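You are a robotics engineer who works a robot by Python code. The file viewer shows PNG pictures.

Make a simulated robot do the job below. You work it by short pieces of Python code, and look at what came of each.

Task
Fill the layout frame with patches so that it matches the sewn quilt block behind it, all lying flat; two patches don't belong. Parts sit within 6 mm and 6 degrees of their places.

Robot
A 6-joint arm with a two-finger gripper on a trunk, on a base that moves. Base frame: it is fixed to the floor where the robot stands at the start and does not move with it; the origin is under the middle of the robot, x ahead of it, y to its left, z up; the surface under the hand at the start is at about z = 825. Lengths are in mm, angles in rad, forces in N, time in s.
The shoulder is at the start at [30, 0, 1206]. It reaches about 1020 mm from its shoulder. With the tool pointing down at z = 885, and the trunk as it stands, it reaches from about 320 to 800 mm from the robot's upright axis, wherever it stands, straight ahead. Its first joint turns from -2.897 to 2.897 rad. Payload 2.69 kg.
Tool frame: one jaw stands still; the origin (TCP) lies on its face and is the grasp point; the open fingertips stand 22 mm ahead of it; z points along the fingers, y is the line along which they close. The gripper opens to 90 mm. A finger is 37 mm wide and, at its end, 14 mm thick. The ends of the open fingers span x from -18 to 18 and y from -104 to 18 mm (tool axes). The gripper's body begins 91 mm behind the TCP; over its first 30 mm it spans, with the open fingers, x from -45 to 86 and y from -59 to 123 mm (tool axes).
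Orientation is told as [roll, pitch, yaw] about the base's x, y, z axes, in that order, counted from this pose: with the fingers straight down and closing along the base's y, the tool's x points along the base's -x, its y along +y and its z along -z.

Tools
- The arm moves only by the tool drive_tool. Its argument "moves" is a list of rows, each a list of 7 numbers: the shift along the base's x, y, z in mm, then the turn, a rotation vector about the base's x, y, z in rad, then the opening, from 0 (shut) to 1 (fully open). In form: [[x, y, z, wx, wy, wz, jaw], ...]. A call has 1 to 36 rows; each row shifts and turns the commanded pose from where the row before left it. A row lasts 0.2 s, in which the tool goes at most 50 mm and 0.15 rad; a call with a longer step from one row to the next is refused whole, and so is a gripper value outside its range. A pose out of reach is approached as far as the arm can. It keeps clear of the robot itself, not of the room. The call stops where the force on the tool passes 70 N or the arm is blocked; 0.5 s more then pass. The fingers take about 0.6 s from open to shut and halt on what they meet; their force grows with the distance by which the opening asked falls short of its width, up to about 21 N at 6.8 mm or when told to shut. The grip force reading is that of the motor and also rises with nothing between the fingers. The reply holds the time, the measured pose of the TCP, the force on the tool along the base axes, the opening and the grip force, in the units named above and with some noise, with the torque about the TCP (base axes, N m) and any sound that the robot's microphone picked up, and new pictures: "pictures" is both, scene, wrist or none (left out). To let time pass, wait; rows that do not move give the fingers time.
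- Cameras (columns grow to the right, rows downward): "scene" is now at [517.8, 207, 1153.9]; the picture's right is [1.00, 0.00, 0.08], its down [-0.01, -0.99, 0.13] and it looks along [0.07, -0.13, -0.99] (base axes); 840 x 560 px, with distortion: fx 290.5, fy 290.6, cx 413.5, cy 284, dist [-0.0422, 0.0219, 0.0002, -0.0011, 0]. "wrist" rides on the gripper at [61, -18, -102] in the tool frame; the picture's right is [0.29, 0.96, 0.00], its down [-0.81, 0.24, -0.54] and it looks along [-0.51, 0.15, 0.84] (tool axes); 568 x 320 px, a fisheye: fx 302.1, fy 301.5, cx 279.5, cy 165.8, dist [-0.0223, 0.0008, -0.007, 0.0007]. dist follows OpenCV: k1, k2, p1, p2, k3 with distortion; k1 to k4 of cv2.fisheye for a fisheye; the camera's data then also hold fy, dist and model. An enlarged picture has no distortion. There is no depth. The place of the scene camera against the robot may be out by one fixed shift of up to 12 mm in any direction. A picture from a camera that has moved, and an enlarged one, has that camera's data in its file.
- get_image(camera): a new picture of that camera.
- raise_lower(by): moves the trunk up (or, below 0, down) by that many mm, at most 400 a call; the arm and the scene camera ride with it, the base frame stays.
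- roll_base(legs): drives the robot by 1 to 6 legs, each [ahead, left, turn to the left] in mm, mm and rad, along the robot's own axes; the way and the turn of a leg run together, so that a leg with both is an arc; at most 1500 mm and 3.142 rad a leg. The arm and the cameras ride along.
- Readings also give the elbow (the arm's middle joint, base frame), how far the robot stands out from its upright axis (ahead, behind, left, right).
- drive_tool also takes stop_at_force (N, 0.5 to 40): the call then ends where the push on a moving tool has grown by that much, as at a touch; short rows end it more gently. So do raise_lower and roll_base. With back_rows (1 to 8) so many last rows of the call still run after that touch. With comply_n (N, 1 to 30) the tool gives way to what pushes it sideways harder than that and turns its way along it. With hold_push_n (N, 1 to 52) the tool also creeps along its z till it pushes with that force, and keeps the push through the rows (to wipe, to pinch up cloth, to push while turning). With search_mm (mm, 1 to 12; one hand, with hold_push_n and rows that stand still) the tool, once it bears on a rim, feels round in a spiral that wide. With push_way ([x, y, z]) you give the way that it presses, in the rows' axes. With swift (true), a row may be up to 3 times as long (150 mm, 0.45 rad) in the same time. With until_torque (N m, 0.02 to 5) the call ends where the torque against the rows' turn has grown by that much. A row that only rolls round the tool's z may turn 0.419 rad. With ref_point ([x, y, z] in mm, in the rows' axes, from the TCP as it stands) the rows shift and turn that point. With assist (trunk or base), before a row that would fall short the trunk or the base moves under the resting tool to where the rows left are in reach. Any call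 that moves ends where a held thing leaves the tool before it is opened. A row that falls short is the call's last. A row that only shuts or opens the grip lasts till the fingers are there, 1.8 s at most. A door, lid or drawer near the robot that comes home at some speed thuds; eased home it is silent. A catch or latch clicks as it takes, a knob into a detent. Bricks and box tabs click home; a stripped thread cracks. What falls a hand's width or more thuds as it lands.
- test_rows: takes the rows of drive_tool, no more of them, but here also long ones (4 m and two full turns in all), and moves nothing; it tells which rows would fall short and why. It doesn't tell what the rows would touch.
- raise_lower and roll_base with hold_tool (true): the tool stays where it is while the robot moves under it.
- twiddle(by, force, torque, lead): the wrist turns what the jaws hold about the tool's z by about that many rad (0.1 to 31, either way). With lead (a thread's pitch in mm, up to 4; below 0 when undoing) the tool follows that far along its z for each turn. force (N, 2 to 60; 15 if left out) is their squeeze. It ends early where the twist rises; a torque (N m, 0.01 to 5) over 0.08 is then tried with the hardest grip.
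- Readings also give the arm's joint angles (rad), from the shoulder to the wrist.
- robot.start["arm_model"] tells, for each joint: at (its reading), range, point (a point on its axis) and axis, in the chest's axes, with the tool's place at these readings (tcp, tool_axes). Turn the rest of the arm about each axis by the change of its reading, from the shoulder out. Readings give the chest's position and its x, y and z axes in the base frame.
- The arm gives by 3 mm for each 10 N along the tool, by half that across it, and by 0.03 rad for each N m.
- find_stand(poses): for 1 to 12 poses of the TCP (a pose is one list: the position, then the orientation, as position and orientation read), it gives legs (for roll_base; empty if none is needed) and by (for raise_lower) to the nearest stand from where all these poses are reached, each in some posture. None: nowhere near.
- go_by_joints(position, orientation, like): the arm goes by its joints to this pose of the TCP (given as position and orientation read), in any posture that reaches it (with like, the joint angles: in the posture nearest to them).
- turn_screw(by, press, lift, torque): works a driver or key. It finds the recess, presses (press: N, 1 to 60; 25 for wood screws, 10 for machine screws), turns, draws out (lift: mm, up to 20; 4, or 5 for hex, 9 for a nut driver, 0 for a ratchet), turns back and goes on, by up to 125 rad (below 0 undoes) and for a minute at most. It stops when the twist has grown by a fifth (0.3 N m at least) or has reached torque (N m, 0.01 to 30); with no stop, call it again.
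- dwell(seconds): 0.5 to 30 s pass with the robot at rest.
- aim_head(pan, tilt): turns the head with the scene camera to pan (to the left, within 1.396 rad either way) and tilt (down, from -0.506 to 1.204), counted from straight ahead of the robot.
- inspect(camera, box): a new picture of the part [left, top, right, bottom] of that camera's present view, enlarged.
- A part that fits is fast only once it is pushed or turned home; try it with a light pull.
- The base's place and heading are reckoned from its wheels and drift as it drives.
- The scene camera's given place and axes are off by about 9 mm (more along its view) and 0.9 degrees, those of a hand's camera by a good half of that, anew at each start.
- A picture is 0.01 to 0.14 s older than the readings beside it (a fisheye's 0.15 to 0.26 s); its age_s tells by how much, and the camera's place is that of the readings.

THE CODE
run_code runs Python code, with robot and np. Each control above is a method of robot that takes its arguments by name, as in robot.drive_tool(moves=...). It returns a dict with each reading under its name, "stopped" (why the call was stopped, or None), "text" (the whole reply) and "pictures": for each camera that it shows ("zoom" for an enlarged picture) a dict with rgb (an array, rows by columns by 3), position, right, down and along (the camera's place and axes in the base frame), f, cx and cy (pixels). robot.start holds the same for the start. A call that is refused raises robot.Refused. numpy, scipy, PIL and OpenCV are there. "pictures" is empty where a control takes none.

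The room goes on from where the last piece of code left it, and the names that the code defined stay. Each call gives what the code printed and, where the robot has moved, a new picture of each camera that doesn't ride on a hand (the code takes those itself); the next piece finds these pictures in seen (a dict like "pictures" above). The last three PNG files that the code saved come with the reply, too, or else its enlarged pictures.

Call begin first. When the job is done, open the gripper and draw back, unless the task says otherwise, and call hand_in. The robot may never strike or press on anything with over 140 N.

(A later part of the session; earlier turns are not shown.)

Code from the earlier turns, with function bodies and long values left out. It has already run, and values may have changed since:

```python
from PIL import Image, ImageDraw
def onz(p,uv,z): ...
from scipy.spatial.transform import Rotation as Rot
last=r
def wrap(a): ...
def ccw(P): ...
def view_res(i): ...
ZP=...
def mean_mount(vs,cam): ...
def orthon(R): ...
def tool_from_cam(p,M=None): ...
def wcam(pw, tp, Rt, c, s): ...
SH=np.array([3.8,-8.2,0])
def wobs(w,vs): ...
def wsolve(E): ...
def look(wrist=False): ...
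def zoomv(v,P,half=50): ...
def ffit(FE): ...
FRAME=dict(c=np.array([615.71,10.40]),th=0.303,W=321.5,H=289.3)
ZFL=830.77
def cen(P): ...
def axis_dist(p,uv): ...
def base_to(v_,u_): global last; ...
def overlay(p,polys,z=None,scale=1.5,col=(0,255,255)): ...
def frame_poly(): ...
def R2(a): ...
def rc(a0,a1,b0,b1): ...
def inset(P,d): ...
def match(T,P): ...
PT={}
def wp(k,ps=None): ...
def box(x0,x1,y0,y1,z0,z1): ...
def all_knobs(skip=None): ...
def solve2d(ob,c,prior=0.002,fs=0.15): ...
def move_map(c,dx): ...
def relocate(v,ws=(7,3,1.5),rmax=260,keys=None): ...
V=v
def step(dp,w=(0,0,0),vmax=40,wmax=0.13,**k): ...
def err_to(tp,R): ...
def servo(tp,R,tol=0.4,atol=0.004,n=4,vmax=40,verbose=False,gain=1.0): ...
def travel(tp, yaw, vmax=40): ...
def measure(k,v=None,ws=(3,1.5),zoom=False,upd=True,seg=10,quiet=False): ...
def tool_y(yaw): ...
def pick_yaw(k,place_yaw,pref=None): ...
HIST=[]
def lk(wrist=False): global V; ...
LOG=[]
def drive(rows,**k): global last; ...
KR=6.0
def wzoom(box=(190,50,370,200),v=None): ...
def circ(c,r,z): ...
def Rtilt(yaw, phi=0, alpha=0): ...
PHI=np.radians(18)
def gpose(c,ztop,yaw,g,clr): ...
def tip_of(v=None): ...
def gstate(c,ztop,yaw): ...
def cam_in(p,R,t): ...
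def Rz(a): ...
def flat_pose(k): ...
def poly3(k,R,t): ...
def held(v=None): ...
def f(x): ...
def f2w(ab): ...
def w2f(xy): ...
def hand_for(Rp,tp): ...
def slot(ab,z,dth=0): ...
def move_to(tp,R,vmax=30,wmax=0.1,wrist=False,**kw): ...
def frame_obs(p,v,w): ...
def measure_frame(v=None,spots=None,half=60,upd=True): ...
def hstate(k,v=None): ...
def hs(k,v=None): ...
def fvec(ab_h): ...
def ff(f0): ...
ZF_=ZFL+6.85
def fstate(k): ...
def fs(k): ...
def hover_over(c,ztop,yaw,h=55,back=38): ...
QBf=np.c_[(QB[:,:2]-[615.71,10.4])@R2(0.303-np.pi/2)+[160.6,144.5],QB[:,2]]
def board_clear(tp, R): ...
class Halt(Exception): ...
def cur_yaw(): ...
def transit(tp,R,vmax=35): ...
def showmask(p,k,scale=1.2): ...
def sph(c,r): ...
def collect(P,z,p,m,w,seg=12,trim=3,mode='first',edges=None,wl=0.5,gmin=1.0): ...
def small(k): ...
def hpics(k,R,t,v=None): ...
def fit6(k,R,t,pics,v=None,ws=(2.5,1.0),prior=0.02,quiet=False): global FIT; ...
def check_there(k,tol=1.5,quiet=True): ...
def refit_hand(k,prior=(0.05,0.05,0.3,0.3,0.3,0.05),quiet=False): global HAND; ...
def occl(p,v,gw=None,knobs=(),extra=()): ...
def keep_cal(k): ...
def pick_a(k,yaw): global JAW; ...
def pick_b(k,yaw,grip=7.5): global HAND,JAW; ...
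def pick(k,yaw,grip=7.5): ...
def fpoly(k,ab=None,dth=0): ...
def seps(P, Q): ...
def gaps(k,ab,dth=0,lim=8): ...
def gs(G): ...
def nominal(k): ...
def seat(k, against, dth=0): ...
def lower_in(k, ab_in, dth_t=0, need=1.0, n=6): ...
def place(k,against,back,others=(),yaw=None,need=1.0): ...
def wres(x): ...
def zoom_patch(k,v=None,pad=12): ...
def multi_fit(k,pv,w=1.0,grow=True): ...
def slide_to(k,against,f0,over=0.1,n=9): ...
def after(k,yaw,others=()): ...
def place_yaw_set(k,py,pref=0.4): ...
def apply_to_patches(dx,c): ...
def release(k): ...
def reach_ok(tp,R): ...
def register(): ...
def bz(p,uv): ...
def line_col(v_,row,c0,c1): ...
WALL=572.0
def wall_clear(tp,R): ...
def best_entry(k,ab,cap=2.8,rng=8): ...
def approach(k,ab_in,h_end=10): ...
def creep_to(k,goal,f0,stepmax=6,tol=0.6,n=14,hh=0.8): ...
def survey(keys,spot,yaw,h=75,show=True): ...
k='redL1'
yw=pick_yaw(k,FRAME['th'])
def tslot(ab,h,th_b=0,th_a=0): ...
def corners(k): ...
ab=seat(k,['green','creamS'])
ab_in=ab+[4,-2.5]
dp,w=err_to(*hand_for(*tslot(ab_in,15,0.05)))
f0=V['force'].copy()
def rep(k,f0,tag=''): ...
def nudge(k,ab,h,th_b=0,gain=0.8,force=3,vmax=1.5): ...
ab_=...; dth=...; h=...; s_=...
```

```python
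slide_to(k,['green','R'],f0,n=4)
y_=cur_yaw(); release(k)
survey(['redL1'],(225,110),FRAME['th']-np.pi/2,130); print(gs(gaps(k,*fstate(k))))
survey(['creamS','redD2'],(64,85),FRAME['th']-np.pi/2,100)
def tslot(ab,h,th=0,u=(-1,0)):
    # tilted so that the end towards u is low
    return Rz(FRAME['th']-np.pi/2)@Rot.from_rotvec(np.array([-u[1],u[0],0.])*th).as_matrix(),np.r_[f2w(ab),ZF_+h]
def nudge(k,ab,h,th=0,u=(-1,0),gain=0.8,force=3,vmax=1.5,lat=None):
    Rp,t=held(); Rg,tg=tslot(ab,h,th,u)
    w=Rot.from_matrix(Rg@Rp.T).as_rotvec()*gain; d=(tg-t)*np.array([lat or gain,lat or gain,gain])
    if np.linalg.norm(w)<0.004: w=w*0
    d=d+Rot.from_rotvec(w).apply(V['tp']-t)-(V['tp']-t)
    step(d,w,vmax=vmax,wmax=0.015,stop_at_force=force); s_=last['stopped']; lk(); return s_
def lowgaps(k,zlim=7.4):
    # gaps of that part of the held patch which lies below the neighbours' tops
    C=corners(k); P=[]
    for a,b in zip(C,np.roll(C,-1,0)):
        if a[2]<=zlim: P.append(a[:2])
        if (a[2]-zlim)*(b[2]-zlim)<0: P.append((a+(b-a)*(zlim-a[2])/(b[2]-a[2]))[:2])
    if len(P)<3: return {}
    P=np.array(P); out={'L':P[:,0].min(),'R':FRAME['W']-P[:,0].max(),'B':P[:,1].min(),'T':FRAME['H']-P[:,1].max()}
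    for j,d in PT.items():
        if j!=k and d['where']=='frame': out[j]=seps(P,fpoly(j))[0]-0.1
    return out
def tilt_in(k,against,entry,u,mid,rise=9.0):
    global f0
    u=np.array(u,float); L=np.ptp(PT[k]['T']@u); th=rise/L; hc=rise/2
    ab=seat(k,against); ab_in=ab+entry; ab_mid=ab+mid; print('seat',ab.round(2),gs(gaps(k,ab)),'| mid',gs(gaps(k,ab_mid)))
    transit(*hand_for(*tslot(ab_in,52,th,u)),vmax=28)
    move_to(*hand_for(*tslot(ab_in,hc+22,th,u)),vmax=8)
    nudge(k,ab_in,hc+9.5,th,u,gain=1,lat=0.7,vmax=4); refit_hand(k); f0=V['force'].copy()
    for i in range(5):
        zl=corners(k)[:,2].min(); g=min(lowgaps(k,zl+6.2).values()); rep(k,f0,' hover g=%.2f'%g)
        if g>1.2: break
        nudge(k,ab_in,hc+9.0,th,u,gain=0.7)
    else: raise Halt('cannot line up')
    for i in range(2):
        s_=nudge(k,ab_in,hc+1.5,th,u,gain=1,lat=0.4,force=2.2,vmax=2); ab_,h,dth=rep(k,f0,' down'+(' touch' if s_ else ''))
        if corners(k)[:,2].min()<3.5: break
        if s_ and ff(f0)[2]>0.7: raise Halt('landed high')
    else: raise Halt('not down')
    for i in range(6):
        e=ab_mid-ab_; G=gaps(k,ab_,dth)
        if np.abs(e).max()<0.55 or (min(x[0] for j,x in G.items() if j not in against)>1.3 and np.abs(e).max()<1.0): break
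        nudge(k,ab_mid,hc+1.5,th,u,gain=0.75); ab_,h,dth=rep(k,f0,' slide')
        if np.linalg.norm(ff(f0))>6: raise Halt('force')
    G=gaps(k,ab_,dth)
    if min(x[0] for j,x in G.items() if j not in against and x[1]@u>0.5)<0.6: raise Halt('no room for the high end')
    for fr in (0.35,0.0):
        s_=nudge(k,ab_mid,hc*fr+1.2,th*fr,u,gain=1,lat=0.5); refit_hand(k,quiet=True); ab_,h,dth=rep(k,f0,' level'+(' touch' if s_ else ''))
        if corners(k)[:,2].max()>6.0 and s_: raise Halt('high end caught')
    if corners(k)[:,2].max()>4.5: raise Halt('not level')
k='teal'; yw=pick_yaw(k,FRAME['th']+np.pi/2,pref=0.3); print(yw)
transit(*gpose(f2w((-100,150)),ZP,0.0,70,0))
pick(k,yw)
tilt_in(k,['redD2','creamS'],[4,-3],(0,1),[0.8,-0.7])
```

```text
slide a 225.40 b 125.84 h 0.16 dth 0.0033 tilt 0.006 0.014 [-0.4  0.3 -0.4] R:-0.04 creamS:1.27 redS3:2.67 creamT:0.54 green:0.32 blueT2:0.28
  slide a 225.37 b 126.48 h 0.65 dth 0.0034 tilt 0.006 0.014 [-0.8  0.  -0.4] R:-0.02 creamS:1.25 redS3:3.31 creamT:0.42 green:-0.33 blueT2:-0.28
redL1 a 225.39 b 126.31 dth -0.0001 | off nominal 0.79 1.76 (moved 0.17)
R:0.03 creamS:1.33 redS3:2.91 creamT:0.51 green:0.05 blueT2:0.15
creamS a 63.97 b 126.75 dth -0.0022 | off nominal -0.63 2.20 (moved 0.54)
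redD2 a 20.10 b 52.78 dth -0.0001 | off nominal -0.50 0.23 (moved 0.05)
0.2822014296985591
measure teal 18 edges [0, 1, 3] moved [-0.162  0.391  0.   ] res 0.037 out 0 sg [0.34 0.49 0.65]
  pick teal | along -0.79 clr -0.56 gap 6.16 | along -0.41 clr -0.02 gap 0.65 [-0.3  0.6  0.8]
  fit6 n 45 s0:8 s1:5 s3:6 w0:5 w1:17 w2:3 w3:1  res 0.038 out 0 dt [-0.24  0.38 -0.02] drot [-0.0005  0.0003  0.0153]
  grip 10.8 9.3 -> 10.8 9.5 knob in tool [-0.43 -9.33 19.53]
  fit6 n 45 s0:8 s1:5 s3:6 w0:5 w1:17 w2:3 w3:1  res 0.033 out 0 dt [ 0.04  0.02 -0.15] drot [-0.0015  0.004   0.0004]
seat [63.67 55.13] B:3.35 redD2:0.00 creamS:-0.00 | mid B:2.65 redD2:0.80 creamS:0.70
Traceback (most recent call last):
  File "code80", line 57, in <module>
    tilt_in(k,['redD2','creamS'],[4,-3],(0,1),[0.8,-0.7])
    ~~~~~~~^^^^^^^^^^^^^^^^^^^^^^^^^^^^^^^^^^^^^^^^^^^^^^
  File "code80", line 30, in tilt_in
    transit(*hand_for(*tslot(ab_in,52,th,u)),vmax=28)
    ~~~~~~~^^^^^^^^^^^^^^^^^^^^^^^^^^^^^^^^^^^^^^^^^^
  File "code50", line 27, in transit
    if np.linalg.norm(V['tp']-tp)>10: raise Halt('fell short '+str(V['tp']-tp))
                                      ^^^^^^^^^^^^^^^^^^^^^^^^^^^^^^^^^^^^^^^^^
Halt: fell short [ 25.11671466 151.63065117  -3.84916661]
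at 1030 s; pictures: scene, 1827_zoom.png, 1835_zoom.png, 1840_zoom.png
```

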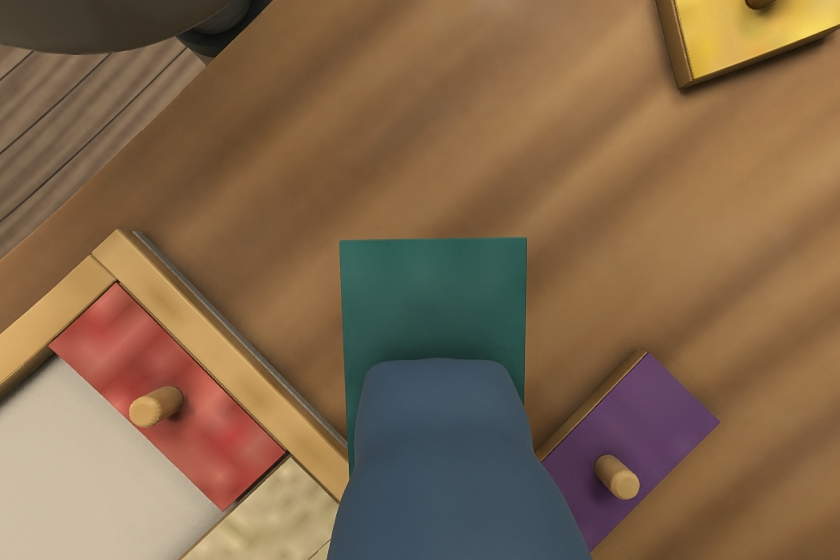

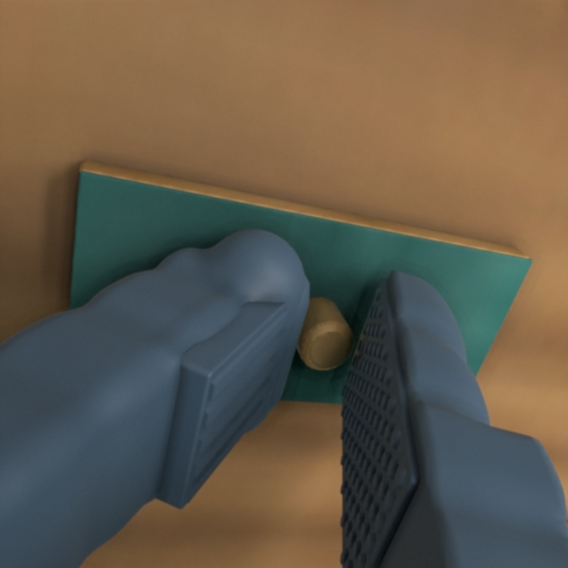

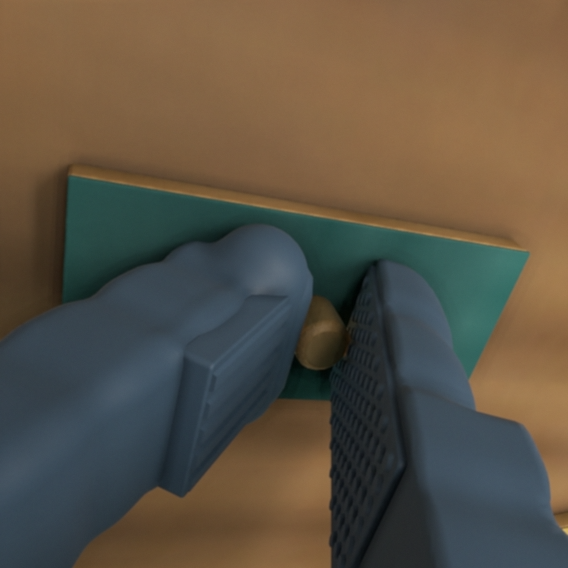

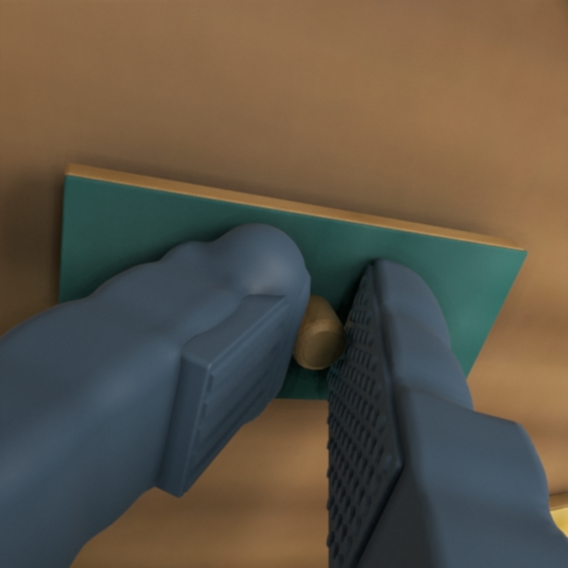

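```python
print(LOG[-1]); print(hs(k))
```

```text
time: 1029.6
position: [525.7, 213.9, 902.7]
orientation: [0.368, -0.001, 1.109]
ft_force: [0.1, -0.7, -0.6]
ft_torque: [-0.01, 0.05, -0.02]
grip_width: 10.8
grasp_force: 9.5
joint angles: [-0.012, 0.756, 0.0, 2.108, -2.857, -0.625, 1.778]
elbow: [459.0, 171.6, 1471.4]
out of reach, approached as far as the arm can: row 9 (row 9: joint 4 at its end (1 is at the shoulder); short by 12.0 mm and 0.052 rad)
joints allow a turn about the tool's z of: [1.222, -4.712]
trunk travel left (down, up): [-276.0, 264.0]
robot x, y, heading: [120.0, 172.1, -0.005]
stands out: [539.0, 270.0, 270.0, 270.0]
chest position: [124.9, 171.3, 1206.7]
chest axes: [[1.0, -0.0058, -0.0031], [0.0058, 1.0, -0.0001], [0.0031, 0.0, 1.0]]
head pan, tilt: [0.002, 0.398]
a -68.77 b 121.02 h 48.20 dth -0.7416 tilt 0.032 0.038
at 1030 s; pictures: none, as the robot has not moved
```

```python
p_old=PT[k]['pose'].copy(); print(w2f(p_old[:2]))
Rg=Rz(p_old[2]); tg=np.r_[p_old[:2],ZP]
transit(*hand_for(Rg,tg+[0,0,50]),vmax=22); print(last['joint angles'])
move_to(*hand_for(Rg,tg+[0,0,8]),vmax=8); refit_hand(k)
step([0,0,-9],vmax=1,stop_at_force=1.8); lk(); print(held()[1]-tg)
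release(k); PT[k]['z']=ZP; PT[k]['where']='table'
JAW=20/90
transit(*hover_over(PT[k]['pose'][:2],ZP,cur_yaw(),60,45)); measure(k)
transit(*gpose(f2w((-170,170)),ZP,cur_yaw(),260,0)); print(last['joint angles'],last['position'],last['orientation'])
```

```text
[-220.65746922  198.88656903]
[-0.325, 0.747, 0.0, 2.121, -2.224, -0.398, 2.311]
  fit6 n 44 s0:8 s1:5 s3:6 w0:4 w1:17 w2:3 w3:1  res 0.026 out 0 dt [ 0.09 -0.01 -0.1 ] drot [-0.0027  0.0001  0.0005]
[-1.15922523  0.62502553  0.58047157]
measure teal 22 edges [0, 1, 3] moved [ 0.445 -0.869 -0.001] res 0.046 out 0 sg [0.27 0.48 0.46]
[-0.209, 0.25, 0.0, 2.164, -2.697, -0.796, 2.752] [543.8, 327.4, 1109.7] [0.314, 0.0, 0.268]
at 1047 s; pictures: scene, 1855_zoom.png
```

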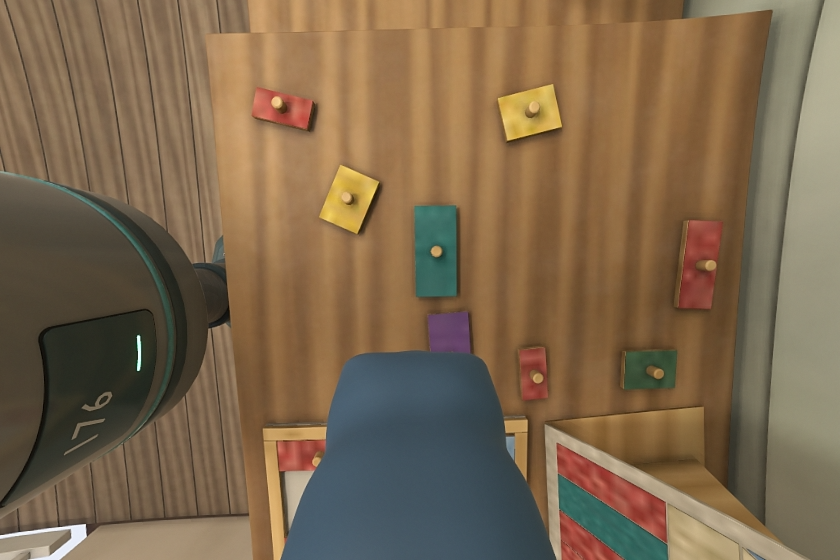

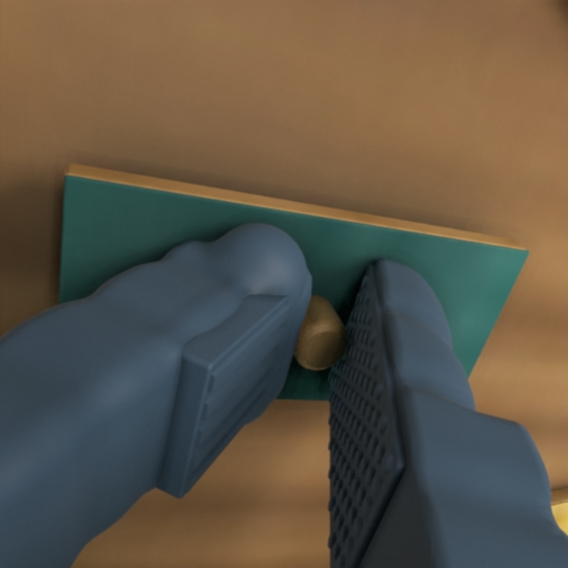

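```python
q=list(last['joint angles']); like=[q[0],q[1],0.0,q[3],q[4]+np.pi,-q[5],q[6]-np.pi]
last=robot.go_by_joints(position=list(last['position']),orientation=list(last['orientation']),like=[float(a) for a in like]); print(last['text']); lk()
print([(round(h_['t']),h_['q'][4],h_['q'][5]) for h_ in HIST[-45:]])
```

```text
time: 1051.8
position: [544.6, 327.4, 1109.6]
orientation: [0.312, 0.0, 0.267]
ft_force: [0.6, 0.4, 0.0]
ft_torque: [-0.02, -0.01, -0.01]
grip_width: 19.9
grasp_force: 0.1
joint angles: [-0.208, 0.248, 0.0, 2.162, 0.442, 0.799, -0.389]
elbow: [286.4, 201.6, 1588.5]
trunk travel left (down, up): [-276.0, 264.0]
robot x, y, heading: [120.0, 172.1, -0.005]
stands out: [495.0, 270.0, 270.0, 270.0]
chest position: [122.6, 173.5, 1206.7]
chest axes: [[1.0, -0.0057, -0.0021], [0.0057, 1.0, -0.0005], [0.0021, 0.0005, 1.0]]
head pan, tilt: [0.002, 0.398]
[(941, -2.285, -0.342), (944, -2.313, -0.384), (949, -2.428, -0.499), (951, -2.58, -0.62), (953, -2.56, -0.597), (954, -2.527, -0.565), (957, -2.519, -0.555), (961, -2.508, -0.546), (962, -2.512, -0.55), (964, -2.524, -0.56), (966, -2.576, -0.611), (968, -2.18, -0.386), (973, -2.859, -0.747), (975, -2.852, -0.709), (978, -2.854, -0.689), (980, -2.862, -0.686), (982, -2.861, -0.686), (983, -2.859, -0.682), (984, -2.857, -0.679), (985, -2.861, -0.686), (987, -2.854, -0.712), (990, -2.861, -0.731), (992, -2.854, -0.756), (992, -2.852, -0.757), (993, -2.854, -0.757), (997, -2.861, -0.813), (1002, -2.344, -0.365), (1005, -0.986, -0.253), (1009, -2.101, -0.361), (1011, -2.297, -0.435), (1013, -2.217, -0.391), (1015, -2.126, -0.375), (1018, -2.086, -0.367), (1022, -2.066, -0.363), (1023, -2.054, -0.36), (1025, -2.094, -0.367), (1027, -2.25, -0.412), (1030, -2.855, -0.625), (1034, -2.224, -0.398), (1036, -2.051, -0.365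), (1039, -2.014, -0.358), (1043, -2.206, -0.403), (1045, -2.313, -0.431), (1047, -2.697, -0.796), (1052, 0.443, 0.799)]
at 1052 s; pictures: scene
```

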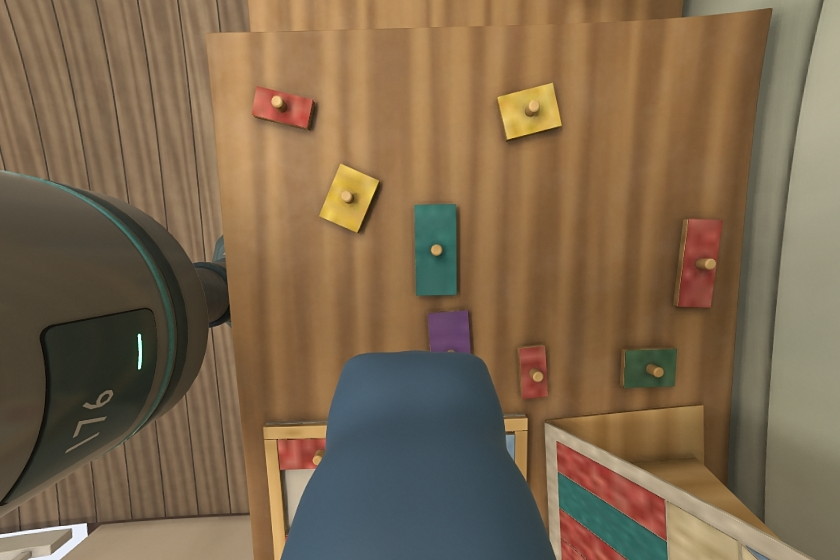

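```python
_transit=transit
def transit(tp,R,vmax=35):
    _transit(tp,R,vmax)
    q=last['joint angles']
    if q[5]<0.12 or abs(q[4])>1.9: print('WRIST near its flip',q)
k='teal'; yw=pick_yaw(k,FRAME['th']+np.pi/2,pref=0.3); print(yw)
pick(k,yw)
tilt_in(k,['redD2','creamS'],[4,-3],(0,1),[0.8,-0.7])
print(last['joint angles'])
Image.fromarray(V['wc']['rgb']).resize((1136,640)).save('w.png')
```

```text
0.28251721937787533
measure teal 18 edges [0, 1, 3] moved [ 0.077 -0.037 -0.   ] res 0.056 out 0 sg [0.34 0.49 0.65]
  pick teal | along -0.44 clr 1.13 gap 6.32 | along -1.46 clr 0.42 gap 0.71 [ 0.2 -0.   1. ]
  fit6 n 44 s0:8 s1:5 s3:6 w0:4 w1:17 w2:3 w3:1  res 0.034 out 0 dt [-0.59  0.4  -0.02] drot [-0.0004  0.0004 -0.004 ]
  grip 10.8 10.0 -> 10.8 9.8 knob in tool [-1.34 -9.38 19.55]
  fit6 n 44 s0:8 s1:5 s3:6 w0:4 w1:17 w2:3 w3:1  res 0.032 out 0 dt [ 0.04  0.02 -0.17] drot [-0.001   0.0051  0.0004]
seat [63.67 55.13] B:3.35 redD2:0.00 creamS:-0.00 | mid B:2.65 redD2:0.80 creamS:0.70
  fit6 n 45 s0:8 s1:6 s3:6 w0:4 w1:17 w2:3 w3:1  res 0.015 out 0 dt [ 0.03 -0.02  0.06] drot [-0.0031 -0.003   0.0007]
 hover g=2.69 a 66.47 b 51.88 h 14.21 dth -0.0064 tilt -0.007 0.081 [0. 0. 0.] a 42.43..90.61 z [18.3 18.6 10.2  9.8] B:-0.05 redD2:2.49 creamS:3.20
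 down a 67.31 b 51.88 h 5.92 dth 0.0001 tilt 0.001 0.088 [-0.2  0.1  0.3] a 43.57..91.05 z [10.5 10.5  1.3  1.4] B:0.10 redD2:3.64 creamS:3.24
 slide a 65.33 b 53.23 h 4.82 dth 0.0001 tilt 0.001 0.088 [-0.2 -0.1  0.3] a 41.58..89.06 z [9.4 9.4 0.2 0.3] B:1.45 redD2:1.65 creamS:1.90
 slide a 65.03 b 55.00 h 6.72 dth 0.0000 tilt 0.001 0.088 [-0.4  0.2  0.1] a 41.29..88.76 z [11.3 11.3  2.2  2.2] B:3.22 redD2:1.36 creamS:0.13
 level a 64.79 b 54.57 h 2.31 dth -0.0014 tilt 0.006 0.029 [0.  0.1 0.5] a 40.95..88.54 z [3.9 3.7 0.7 1. ] B:2.76 redD2:1.06 creamS:0.59
 level a 64.00 b 55.53 h 1.77 dth -0.0008 tilt -0.004 0.009 [-0.9 -1.2  0.4] a 40.25..87.80 z [2.1 2.3 1.4 1.2] B:3.74 redD2:0.30 creamS:-0.38
[0.188, 0.848, 0.0, 2.133, -0.339, 0.476, -1.742]
at 1087 s; pictures: scene, w.png
```

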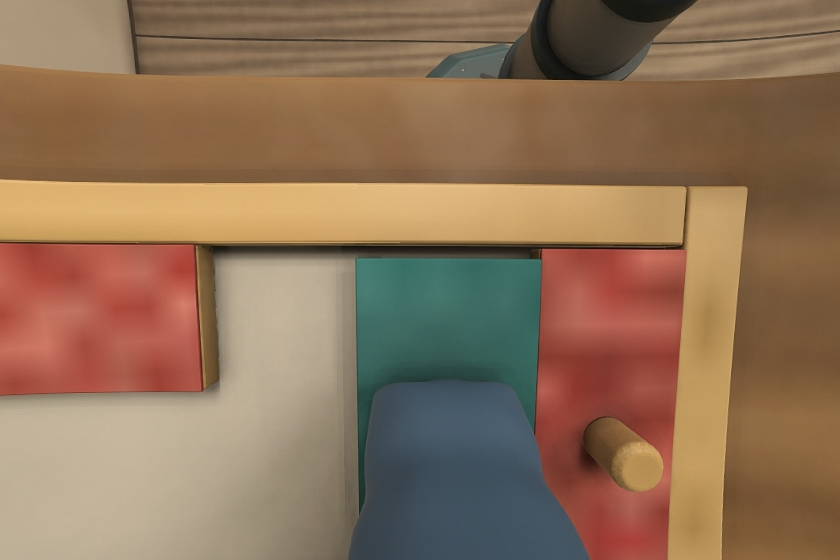

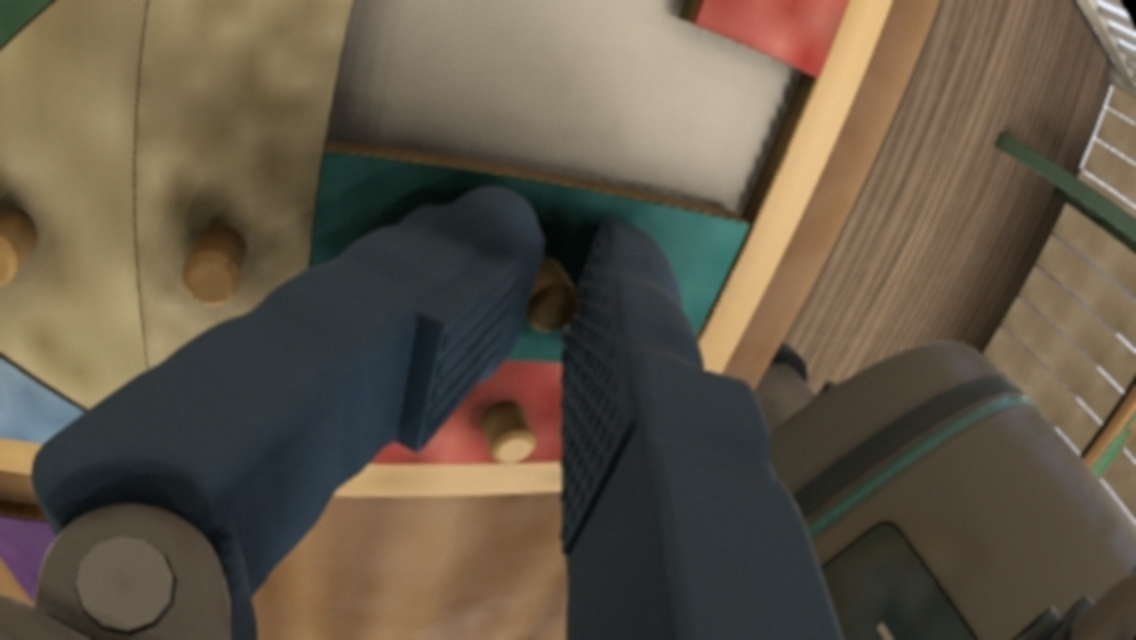

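```python
for i in range(3):
    ab_,h,dth,tl=hstate(k)
    if abs(ab_[1]-53.0)<0.6: break
    nudge(k,(63.9,53.0),0.7,gain=0.8); rep(k,f0,' trim')
slide_to(k,['redD2'],f0,n=5)
y_=cur_yaw(); release(k); pz=after(k,y_,['redD2'])
# support of the arm towards the wall, measured in free air with everything turned by -th
kk='redD1'; base=np.array(last['robot x, y, heading'][:2]); c=PT[kk]['pose'][:2]
print('knob to wall',WALL-w2f(c)[1])
for dy in (0.0,-0.3,-0.6,-0.9,-1.57):
    tpR=gpose(c,ZP,FRAME['th']+dy,0,0); print(dy,round(wall_clear(*tpR)),round(board_clear(*tpR)),round(board_clear(*gpose(c,ZP,FRAME['th']+dy,45,0))))
```

```text
trim a 64.41 b 53.05 h 0.68 dth -0.0008 tilt -0.003 0.001 [-0.3  0.3  0.2] a 40.66..88.20 z [0.7 0.8 0.7 0.6] B:1.25 redD2:0.71 creamS:2.10
  slide a 63.76 b 52.31 h 0.98 dth -0.0008 tilt -0.003 0.001 [-0.2  0.   0.3] B:0.51 redD2:0.06 creamS:2.84
measure teal 28 edges [0, 1, 2, 3] moved [0.219 0.34  0.   ] res 0.029 out 0 sg [0.34 0.24 0.39]
   redD2 a 20.09 b 52.71 dth -0.0010 | off nominal -0.51 0.16 (moved 0.06)
teal a 63.50 b 52.62 dth -0.0008 | off nominal -1.10 0.07 | B:0.82 redD2:-0.20 creamS:2.54
knob to wall 61.39408148328539
0.0 1 34 58
-0.3 -9 40 55
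-0.6 -28 17 36
-0.9 -39 46 49
-1.57 -31 113 112
at 1095 s; pictures: scene, 1954_zoom.png, 1955_zoom.png
```

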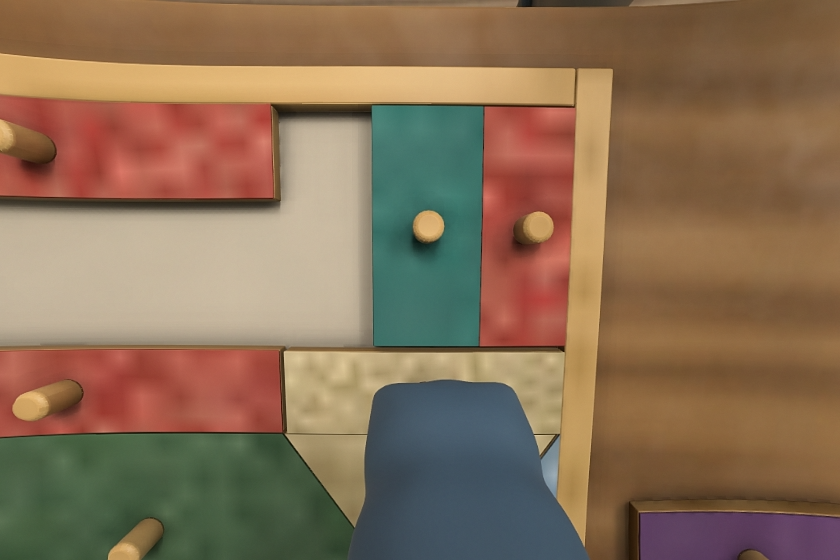

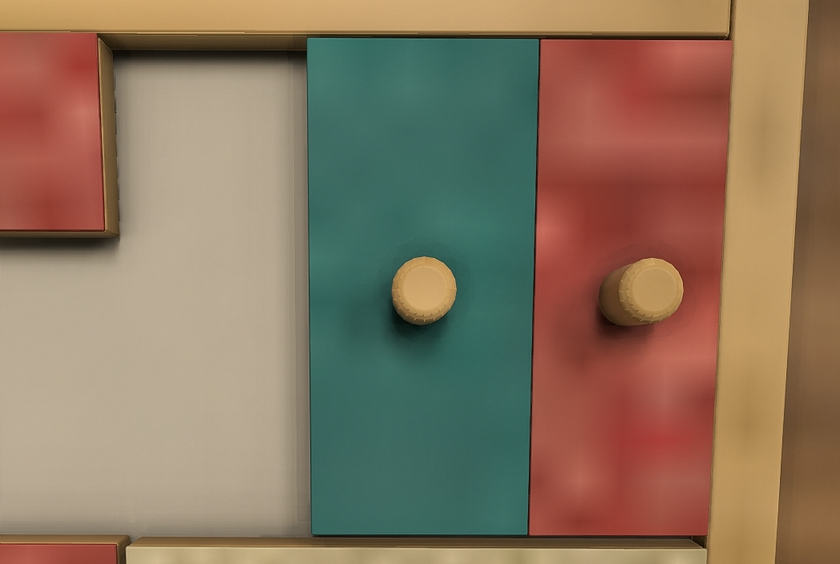

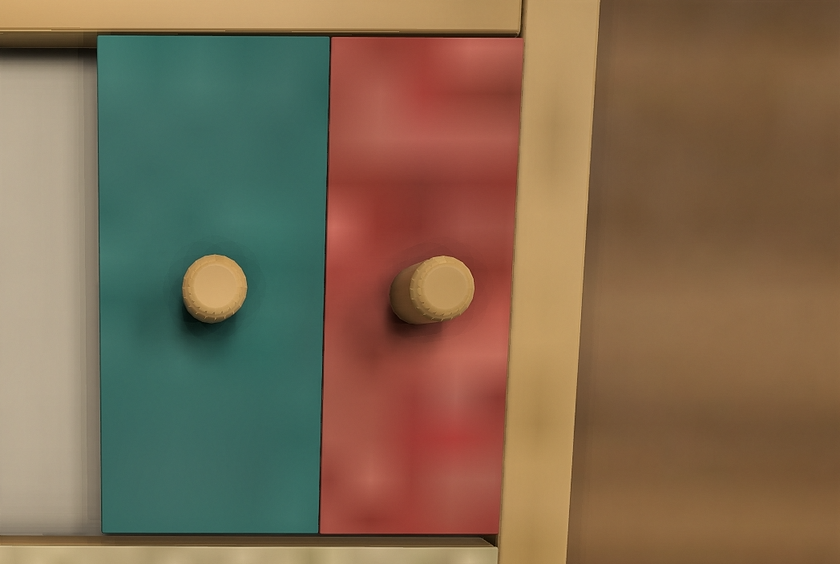

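```python
JAW=20/90
for dy in (0.0,-0.15,-0.3,-0.6,0.15):
    tp,R=gpose(np.array([660,230]),ZP,dy,190,0); transit(tp,R)
    knob=tip_of()[:2]+SH[:2]-tool_y(dy)*(KR+12.2*np.tan(PHI))
    b=last['robot x, y, heading']; d=R2(-b[2])@(knob-b[:2])
    print(dy,'beyond knob',round(last['stands out'][0]-d[0],1),last['joint angles'])
```

```text
0.0 beyond knob 60.7 [0.037, 0.541, 0.0, 1.923, 0.475, 0.749, -0.408]
-0.15 beyond knob 54.1 [0.028, 0.52, 0.0, 1.967, 0.508, 0.672, -0.288]
-0.3 beyond knob 65.0 [0.024, 0.508, 0.0, 1.99, 0.525, 0.628, -0.155]
-0.6 beyond knob 79.0 [0.012, 0.475, 0.0, 2.053, 0.567, 0.503, 0.098]
0.15 beyond knob 68.4 [0.033, 0.555, 0.0, 1.897, 0.45, 0.794, -0.527]
at 1107 s; pictures: scene
```

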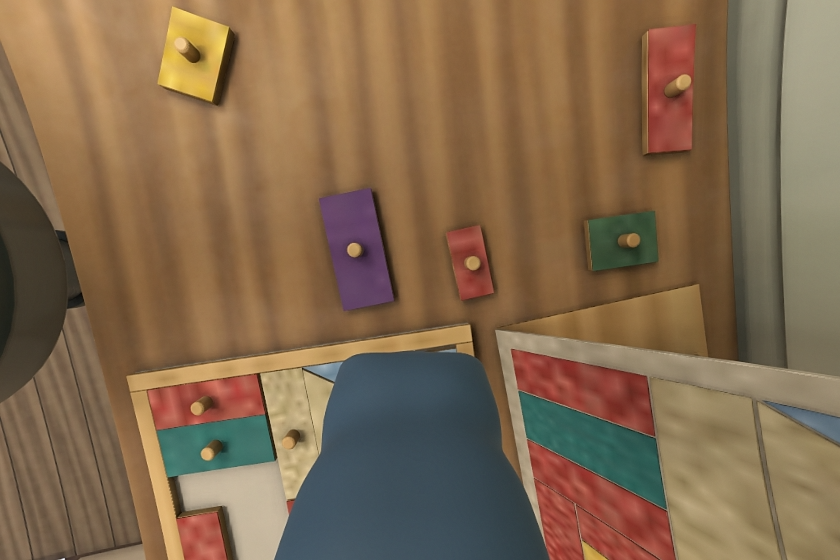

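```python
k='redD1'; JAW=0.1
Rd=Rtilt(FRAME['th'],0,-np.radians(20))
def dpose(ab,h): return np.r_[f2w(ab),ZP+h]-Rd@np.array([18,7,22.]),Rd
kab=w2f(PT[k]['pose'][:2]); spot=kab+[21,-6]
print(wall_clear(*dpose(spot,0)),board_clear(*dpose(spot,0)),board_clear(*dpose(spot,60)),(Rd@np.array([18,0,0]))[2])
transit(*gpose(f2w((-190,300)),ZP,FRAME['th'],90,0))
move_to(*dpose(spot+[0,-120],70),vmax=20)
move_to(*dpose(spot+[30,-20],55),vmax=15); measure(k); kab=w2f(PT[k]['pose'][:2]); spot=kab+[21,-6]
move_to(*dpose(spot,25),vmax=8,stop_at_force=3); print(last['stopped'],V['tp']-dpose(spot,25)[0],last['joint angles'])
move_to(*dpose(spot,5),vmax=4,stop_at_force=3); print(last['stopped'],V['tp']-dpose(spot,5)[0]); lk(True); f0=V['force'].copy()
overlay(V['wc'],[wp(k)],ZP,2).save('w.png')
```

```text
46.841722569573676 85.34214109098428 83.61555521069238 -6.1563625798620345
measure redD1 21 edges [1, 2, 3] moved [-0.275  0.206  0.001] res 0.059 out 0 sg [0.27 0.57 0.46]
None [-0.34270213  1.68458643 -0.36101958] [-0.347, 1.14, 0.0, 1.208, -0.038, 0.442, 0.077]
None [-0.34967001 -0.81842954  0.53754553]
at 1121 s; pictures: scene, w.png
```

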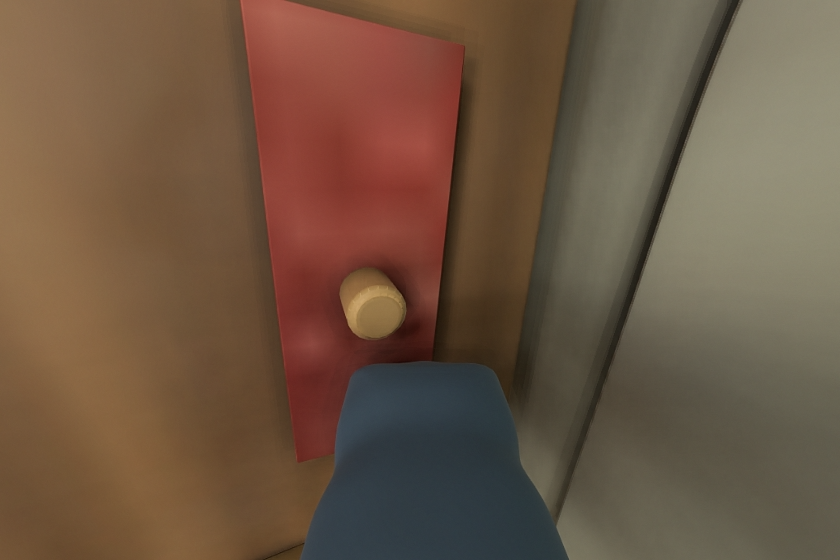

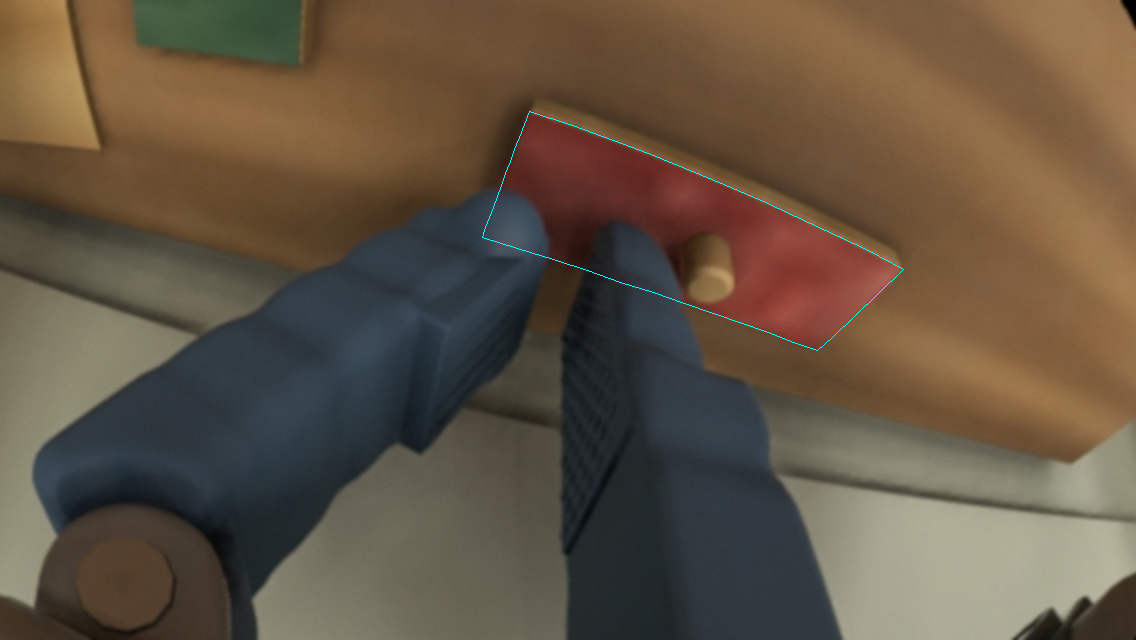

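```python
drive([[0,0,-0.6,0,0,0,JAW]]*14,stop_at_force=2.5); lk(); print(last['stopped'],V['tp']-dpose(spot,0)[0],ff(f0))
step([0,0,-0.6]); lk(); print(V['tp']-dpose(spot,0)[0],ff(f0))
for i in range(5):
    t0_=V['tp'].copy(); F=ff(f0)
    step(fvec([0,-10,np.clip((F[2]-3)*0.25,-0.8,0.8)]),vmax=3); lk()
    PT[k]['pose'][:2]+=(V['tp']-t0_)[:2]; measure(k,ws=(4,1.5),seg=8)
    print(w2f(PT[k]['pose'][:2]).round(1),(V['tp']-dpose(spot,0)[0])[2].round(2),ff(f0))
    if np.linalg.norm(ff(f0))>12: break
step([0,0,60],vmax=10); lk(); measure(k)
overlay(V['sc'],[wp(k)],ZP,1).save('a.png')
```

```text
None [ 0.04731089 -1.31823455 -0.26512203] [ 0.  -0.1 -0.2]
[ 0.25432498 -0.83205636 -0.44070047] [ 0.2 -0.3  1.8]
too few edges redD1
[-196.   501.4] -0.61 [-0.8  1.1  3.3]
too few edges redD1
[-196.1  491.6] -0.57 [-0.   0.3  3.6]
too few edges redD1
[-195.9  480.2] -1.2 [-0.5 -0.2  4. ]
too few edges redD1
[-196.3  470.2] -2.26 [ 0.3  0.3 -0.2]
measure redD1 8 edges [3] moved [-1.096 -0.25  -0.05 ] res 0.004 out 0 sg [17.58 98.44  0.95]
[-195.9  459. ] -1.96 [-0.2 -0.5 -0.1]
measure redD1 10 edges [3] moved [-0.6   -0.106  0.025] res 0.265 out 4 sg [19.94 97.99  0.58]
at 1138 s; pictures: scene, a.png
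```

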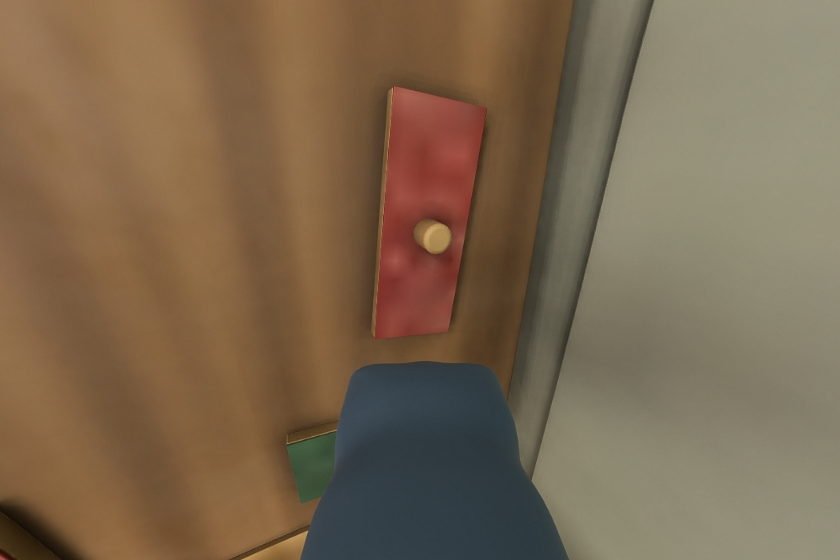

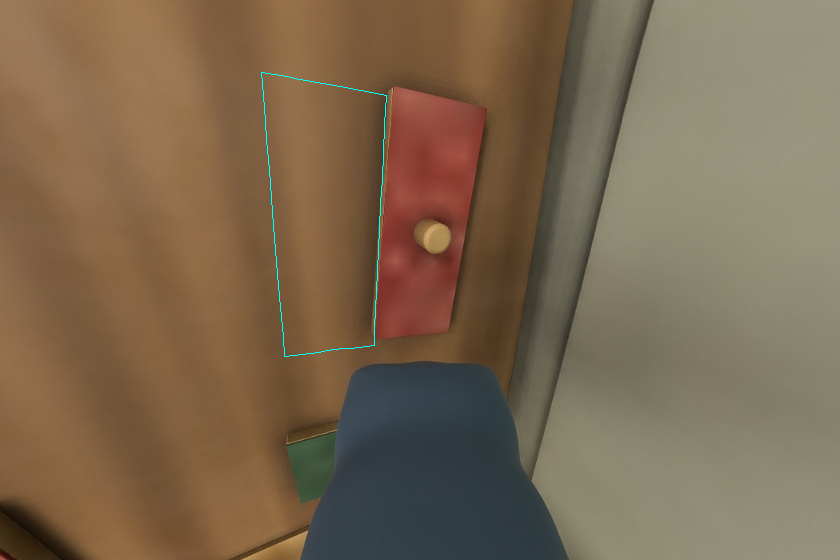

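```python
def from_corners(k,uvs,v=None):
    v=v or V; P=ccw(onz(v['sc'],uvs,PT[k]['z'])[:,:2]); e,ps=match(PT[k]['T'],P); print('corner fit',round(e,2)); PT[k]['pose']=ps
from_corners(k,[(393,87),(486,108),(449,331),(375,337)]); measure(k); kab=w2f(PT[k]['pose'][:2]); print(kab,wrap(FRAME['th']-np.pi/2-PT[k]['pose'][2]))
spot=kab+[0,14.5]; print('finger corner to wall',WALL-spot[1]-37*np.cos(np.radians(20)),wall_clear(*dpose(spot,0)))
move_to(*dpose(spot,45),vmax=10,stop_at_force=3)
move_to(*dpose(spot,18),vmax=6,stop_at_force=3); print(last['stopped'],V['tp']-dpose(spot,18)[0]); f0=V['force'].copy()
move_to(*dpose(spot,4),vmax=3,stop_at_force=2.5); print(last['stopped'],V['tp']-dpose(spot,4)[0],ff(f0))
assert not last['stopped']
step(fvec([0,-48,0]),vmax=3,stop_at_force=4); print(last['stopped']); lk(True); print(ff(f0)); w1=V['wc']['rgb']
step(fvec([0,3,5]),vmax=3); step([0,0,55],vmax=10); lk()
PT[k]['pose'][:2]+=fvec([0,-43,0])[:2]
overlay(V['sc'],[wp(k)],ZP,1).save('a.png'); Image.fromarray(w1).resize((1136,640)).save('w.png')
```

```text
corner fit 0.7
measure redD1 26 edges [0, 1, 2, 3] moved [-0.274 -0.165 -0.006] res 0.036 out 0 sg [0.23 0.4  0.39]
[-195.14325557  498.85694556] -1.4519103851692423
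finger corner to wall 23.87442747337272 38.090695528739616
None [-1.59923773 -1.11575407 -0.05733241]
None [ 1.1991726   0.38376008 -1.15793538] [ 0.  -0.2 -0.3]
None
[-0.2 -0.4 -0.1]
at 1154 s; pictures: scene, a.png, w.png
```

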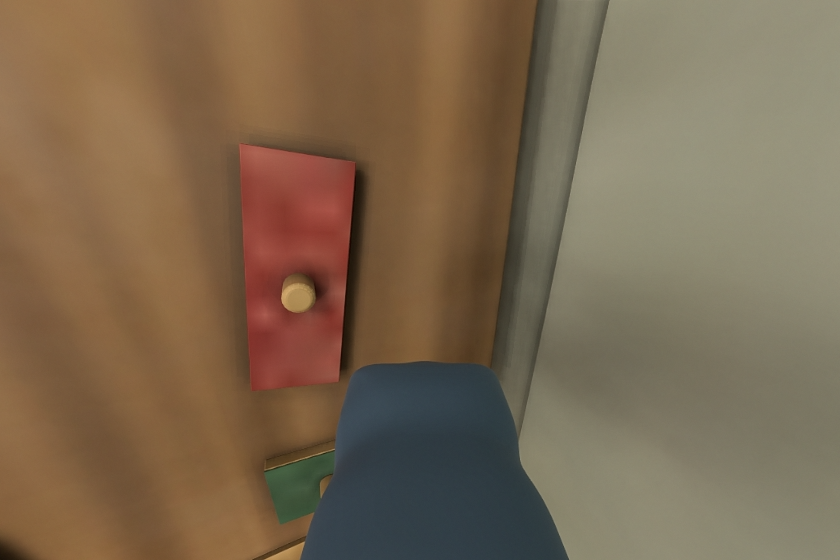

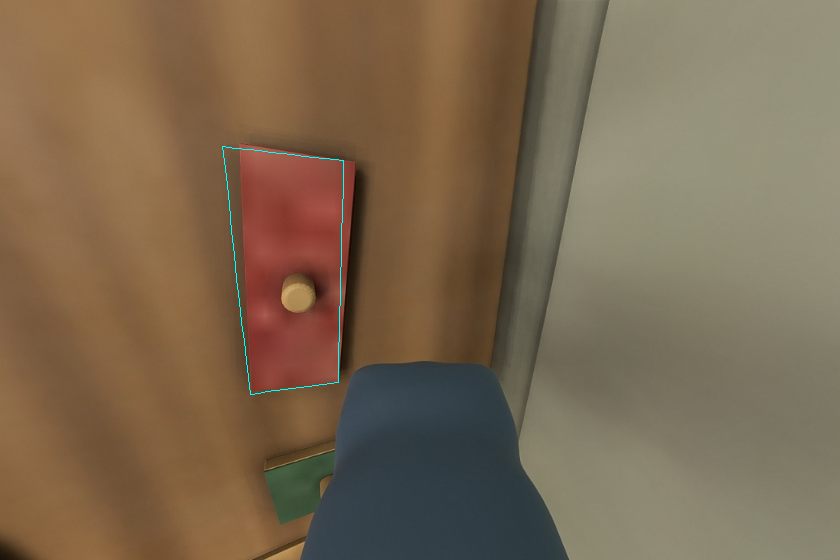

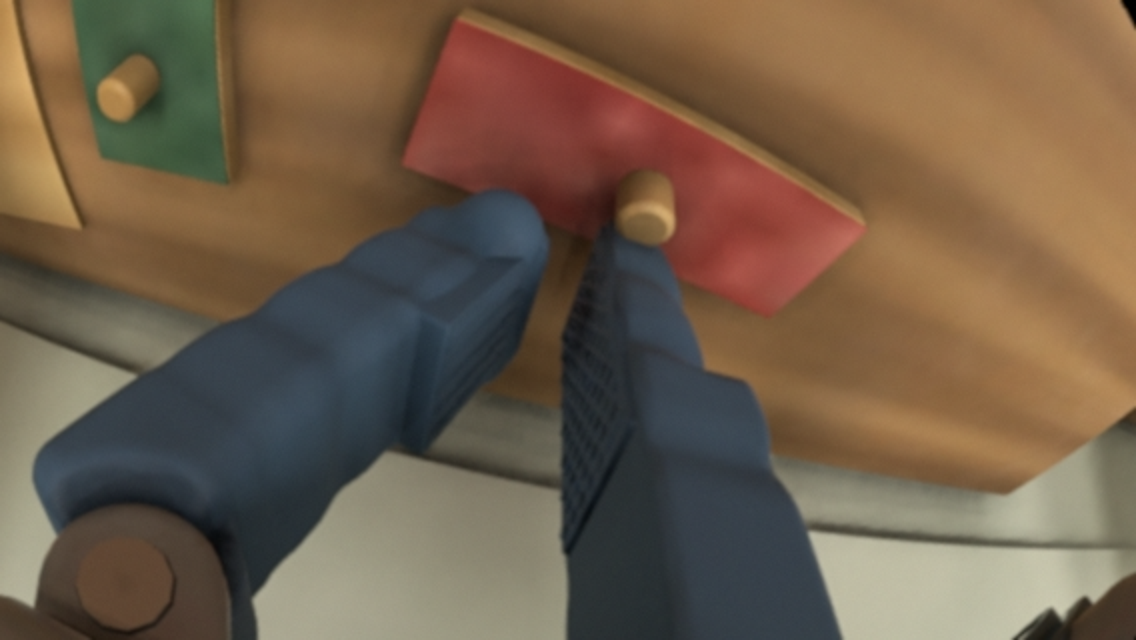

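```python
from_corners(k,[(240,144),(355,162),(339,382),(251,390)]); measure(k); c=PT[k]['pose'][:2]; print(w2f(c),wrap(FRAME['th']-np.pi/2-PT[k]['pose'][2]))
def board_clear(tp,R):
    pts=np.array([(x,y,z) for x in np.linspace(-45,86,4) for y in np.linspace(-59,123,5) for z in (-91,-121)]+[(x,y,z) for x in (-65,0,65) for y in (-65,0,65) for z in np.arange(-150,-340,-20)]+[(x,y,z) for x in (0,90) for y in (0,130) for z in (-160,-200)]+[(x,y,z) for x in (-20,20) for y in (-62,22) for z in (-20,-60)],float)@R.T+tp
    q=np.c_[w2f(pts[:,:2]),pts[:,2]]
    g=np.array([QBf[0]+(QBf[1]-QBf[0])*s_+(QBf[3]-QBf[0])*t_ for s_ in np.linspace(0,1,36) for t_ in np.linspace(0,1,33)])
    return np.linalg.norm(q[:,None]-g[None],axis=2).min()
for y_ in (0.12,-0.2,-0.5,-0.8,-1.1,-1.45):
    print(y_,round(wall_clear(*gpose(c,ZP,y_,0,0))),[round(board_clear(*gpose(c,ZP,y_,h_,0))) for h_ in (0,50)],round(board_clear(*hover_over(c,ZP,y_,60,25))))
```

```text
corner fit 0.47
measure redD1 25 edges [0, 1, 2, 3] moved [-0.172  0.081 -0.   ] res 0.053 out 0 sg [0.23 0.41 0.42]
[-195.92886525  458.34385073] -1.4095891434448167
0.12 53 [24, 39] 18
-0.2 30 [34, 44] 31
-0.5 16 [56, 63] 55
-0.8 11 [81, 88] 93
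-1.1 15 [111, 113] 116
-1.45 8 [117, 114] 121
at 1154 s; pictures: none, as the robot has not moved
```

```python
step(fvec([0,-170,15]),vmax=20); lk()
PT[k]['pose'][2]=wrap(PT[k]['pose'][2]+np.pi); yw=-0.25; print('place yaw',yw+wrap(FRAME['th']-np.pi/2-PT[k]['pose'][2]))
JAW=20/90
transit(*gpose(f2w((-200,320)),ZP,yw,70,0),vmax=20); print(last['joint angles'])
pick(k,yw)
step(fvec([0,-240,5]),vmax=25); lk()
tilt_in(k,['teal','creamS'],[4,-3],(0,1),[0.7,-1.3])
print(last['joint angles'])
Image.fromarray(V['wc']['rgb']).resize((1136,640)).save('w.png')
```

```text
place yaw 1.4820035101449767
[-0.304, 0.806, 0.0, 1.848, 0.721, 0.407, -0.112]
measure redD1 17 edges [0, 1, 3] moved [ 0.063 -0.05  -0.001] res 0.047 out 0 sg [0.33 0.57 0.63]
  pick redD1 | along -1.32 clr 0.28 gap 5.17 | along -0.12 clr 1.21 gap 0.97 [-0.2 -0.1 -0.3]
  fit6 n 31 s0:6 s1:5 s3:5 w0:6 w1:8 w3:1  res 0.043 out 0 dt [1.17 1.56 0.05] drot [ 0.001   0.0007 -0.0018]
  grip 11.0 9.8 -> 11.0 10.0 knob in tool [-0.11 -9.35 19.94]
  fit6 n 31 s0:6 s1:5 s3:5 w0:6 w1:8 w3:1  res 0.039 out 0 dt [ 0.   -0.    0.06] drot [-0.0004  0.0018 -0.0003]
seat [107.1   55.05] B:3.27 teal:-0.00 creamS:-0.00 redL2:2.55 redL1:2.73 | mid B:1.97 teal:0.70 creamS:1.30 redL2:1.85 redL1:2.03
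  fit6 n 33 s0:6 s1:6 s3:6 w0:6 w1:8 w3:1  res 0.040 out 0 dt [-0.04 -0.01 -0.1 ] drot [-0.0046 -0.0058 -0.0003]
 hover g=-1.29 a 110.94 b 51.46 h 13.43 dth -0.0044 tilt -0.007 0.084 [0. 0. 0.] a 91.01..130.98 z [17.7 18.   9.3  9. ] B:-0.40 teal:3.70 creamS:3.58 redL2:-1.25 redL1:3.38
 hover g=-1.29 a 110.94 b 51.46 h 13.53 dth -0.0043 tilt -0.007 0.084 [-0.1  0.1  0.1] a 91.01..130.98 z [17.8 18.1  9.4  9.1] B:-0.40 teal:3.70 creamS:3.58 redL2:-1.25 redL1:3.38
 hover g=-1.34 a 110.88 b 52.59 h 13.17 dth 0.0045 tilt -0.007 0.085 [-0.3  0.3 -0. ] a 90.99..130.86 z [17.5 17.7  8.9  8.7] B:0.72 teal:3.55 creamS:2.38 redL2:-1.42 redL1:2.08
 hover g=-1.66 a 111.26 b 51.29 h 13.90 dth 0.0045 tilt 0.006 0.090 [-0.1  0.2 -0. ] a 91.24..131.21 z [18.7 18.5  9.1  9.4] B:-0.58 creamS:3.68 redL2:-1.80 redL1:3.38
 hover g=-1.65 a 111.33 b 52.62 h 14.27 dth -0.0042 tilt -0.004 0.086 [0.1 0.4 0.4] a 91.39..131.31 z [18.7 18.8  9.9  9.8] B:0.76 creamS:2.42 redL2:-1.63 redL1:2.21
Traceback (most recent call last):
  File "code91", line 8, in <module>
    tilt_in(k,['teal','creamS'],[4,-3],(0,1),[0.7,-1.3])
    ~~~~~~~^^^^^^^^^^^^^^^^^^^^^^^^^^^^^^^^^^^^^^^^^^^^^
  File "code80", line 37, in tilt_in
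    else: raise Halt('cannot line up')
          ^^^^^^^^^^^^^^^^^^^^^^^^^^^^
Halt: cannot line up
at 1195 s; pictures: scene, 2066_zoom.png, 2071_zoom.png, 2088_zoom.png
```

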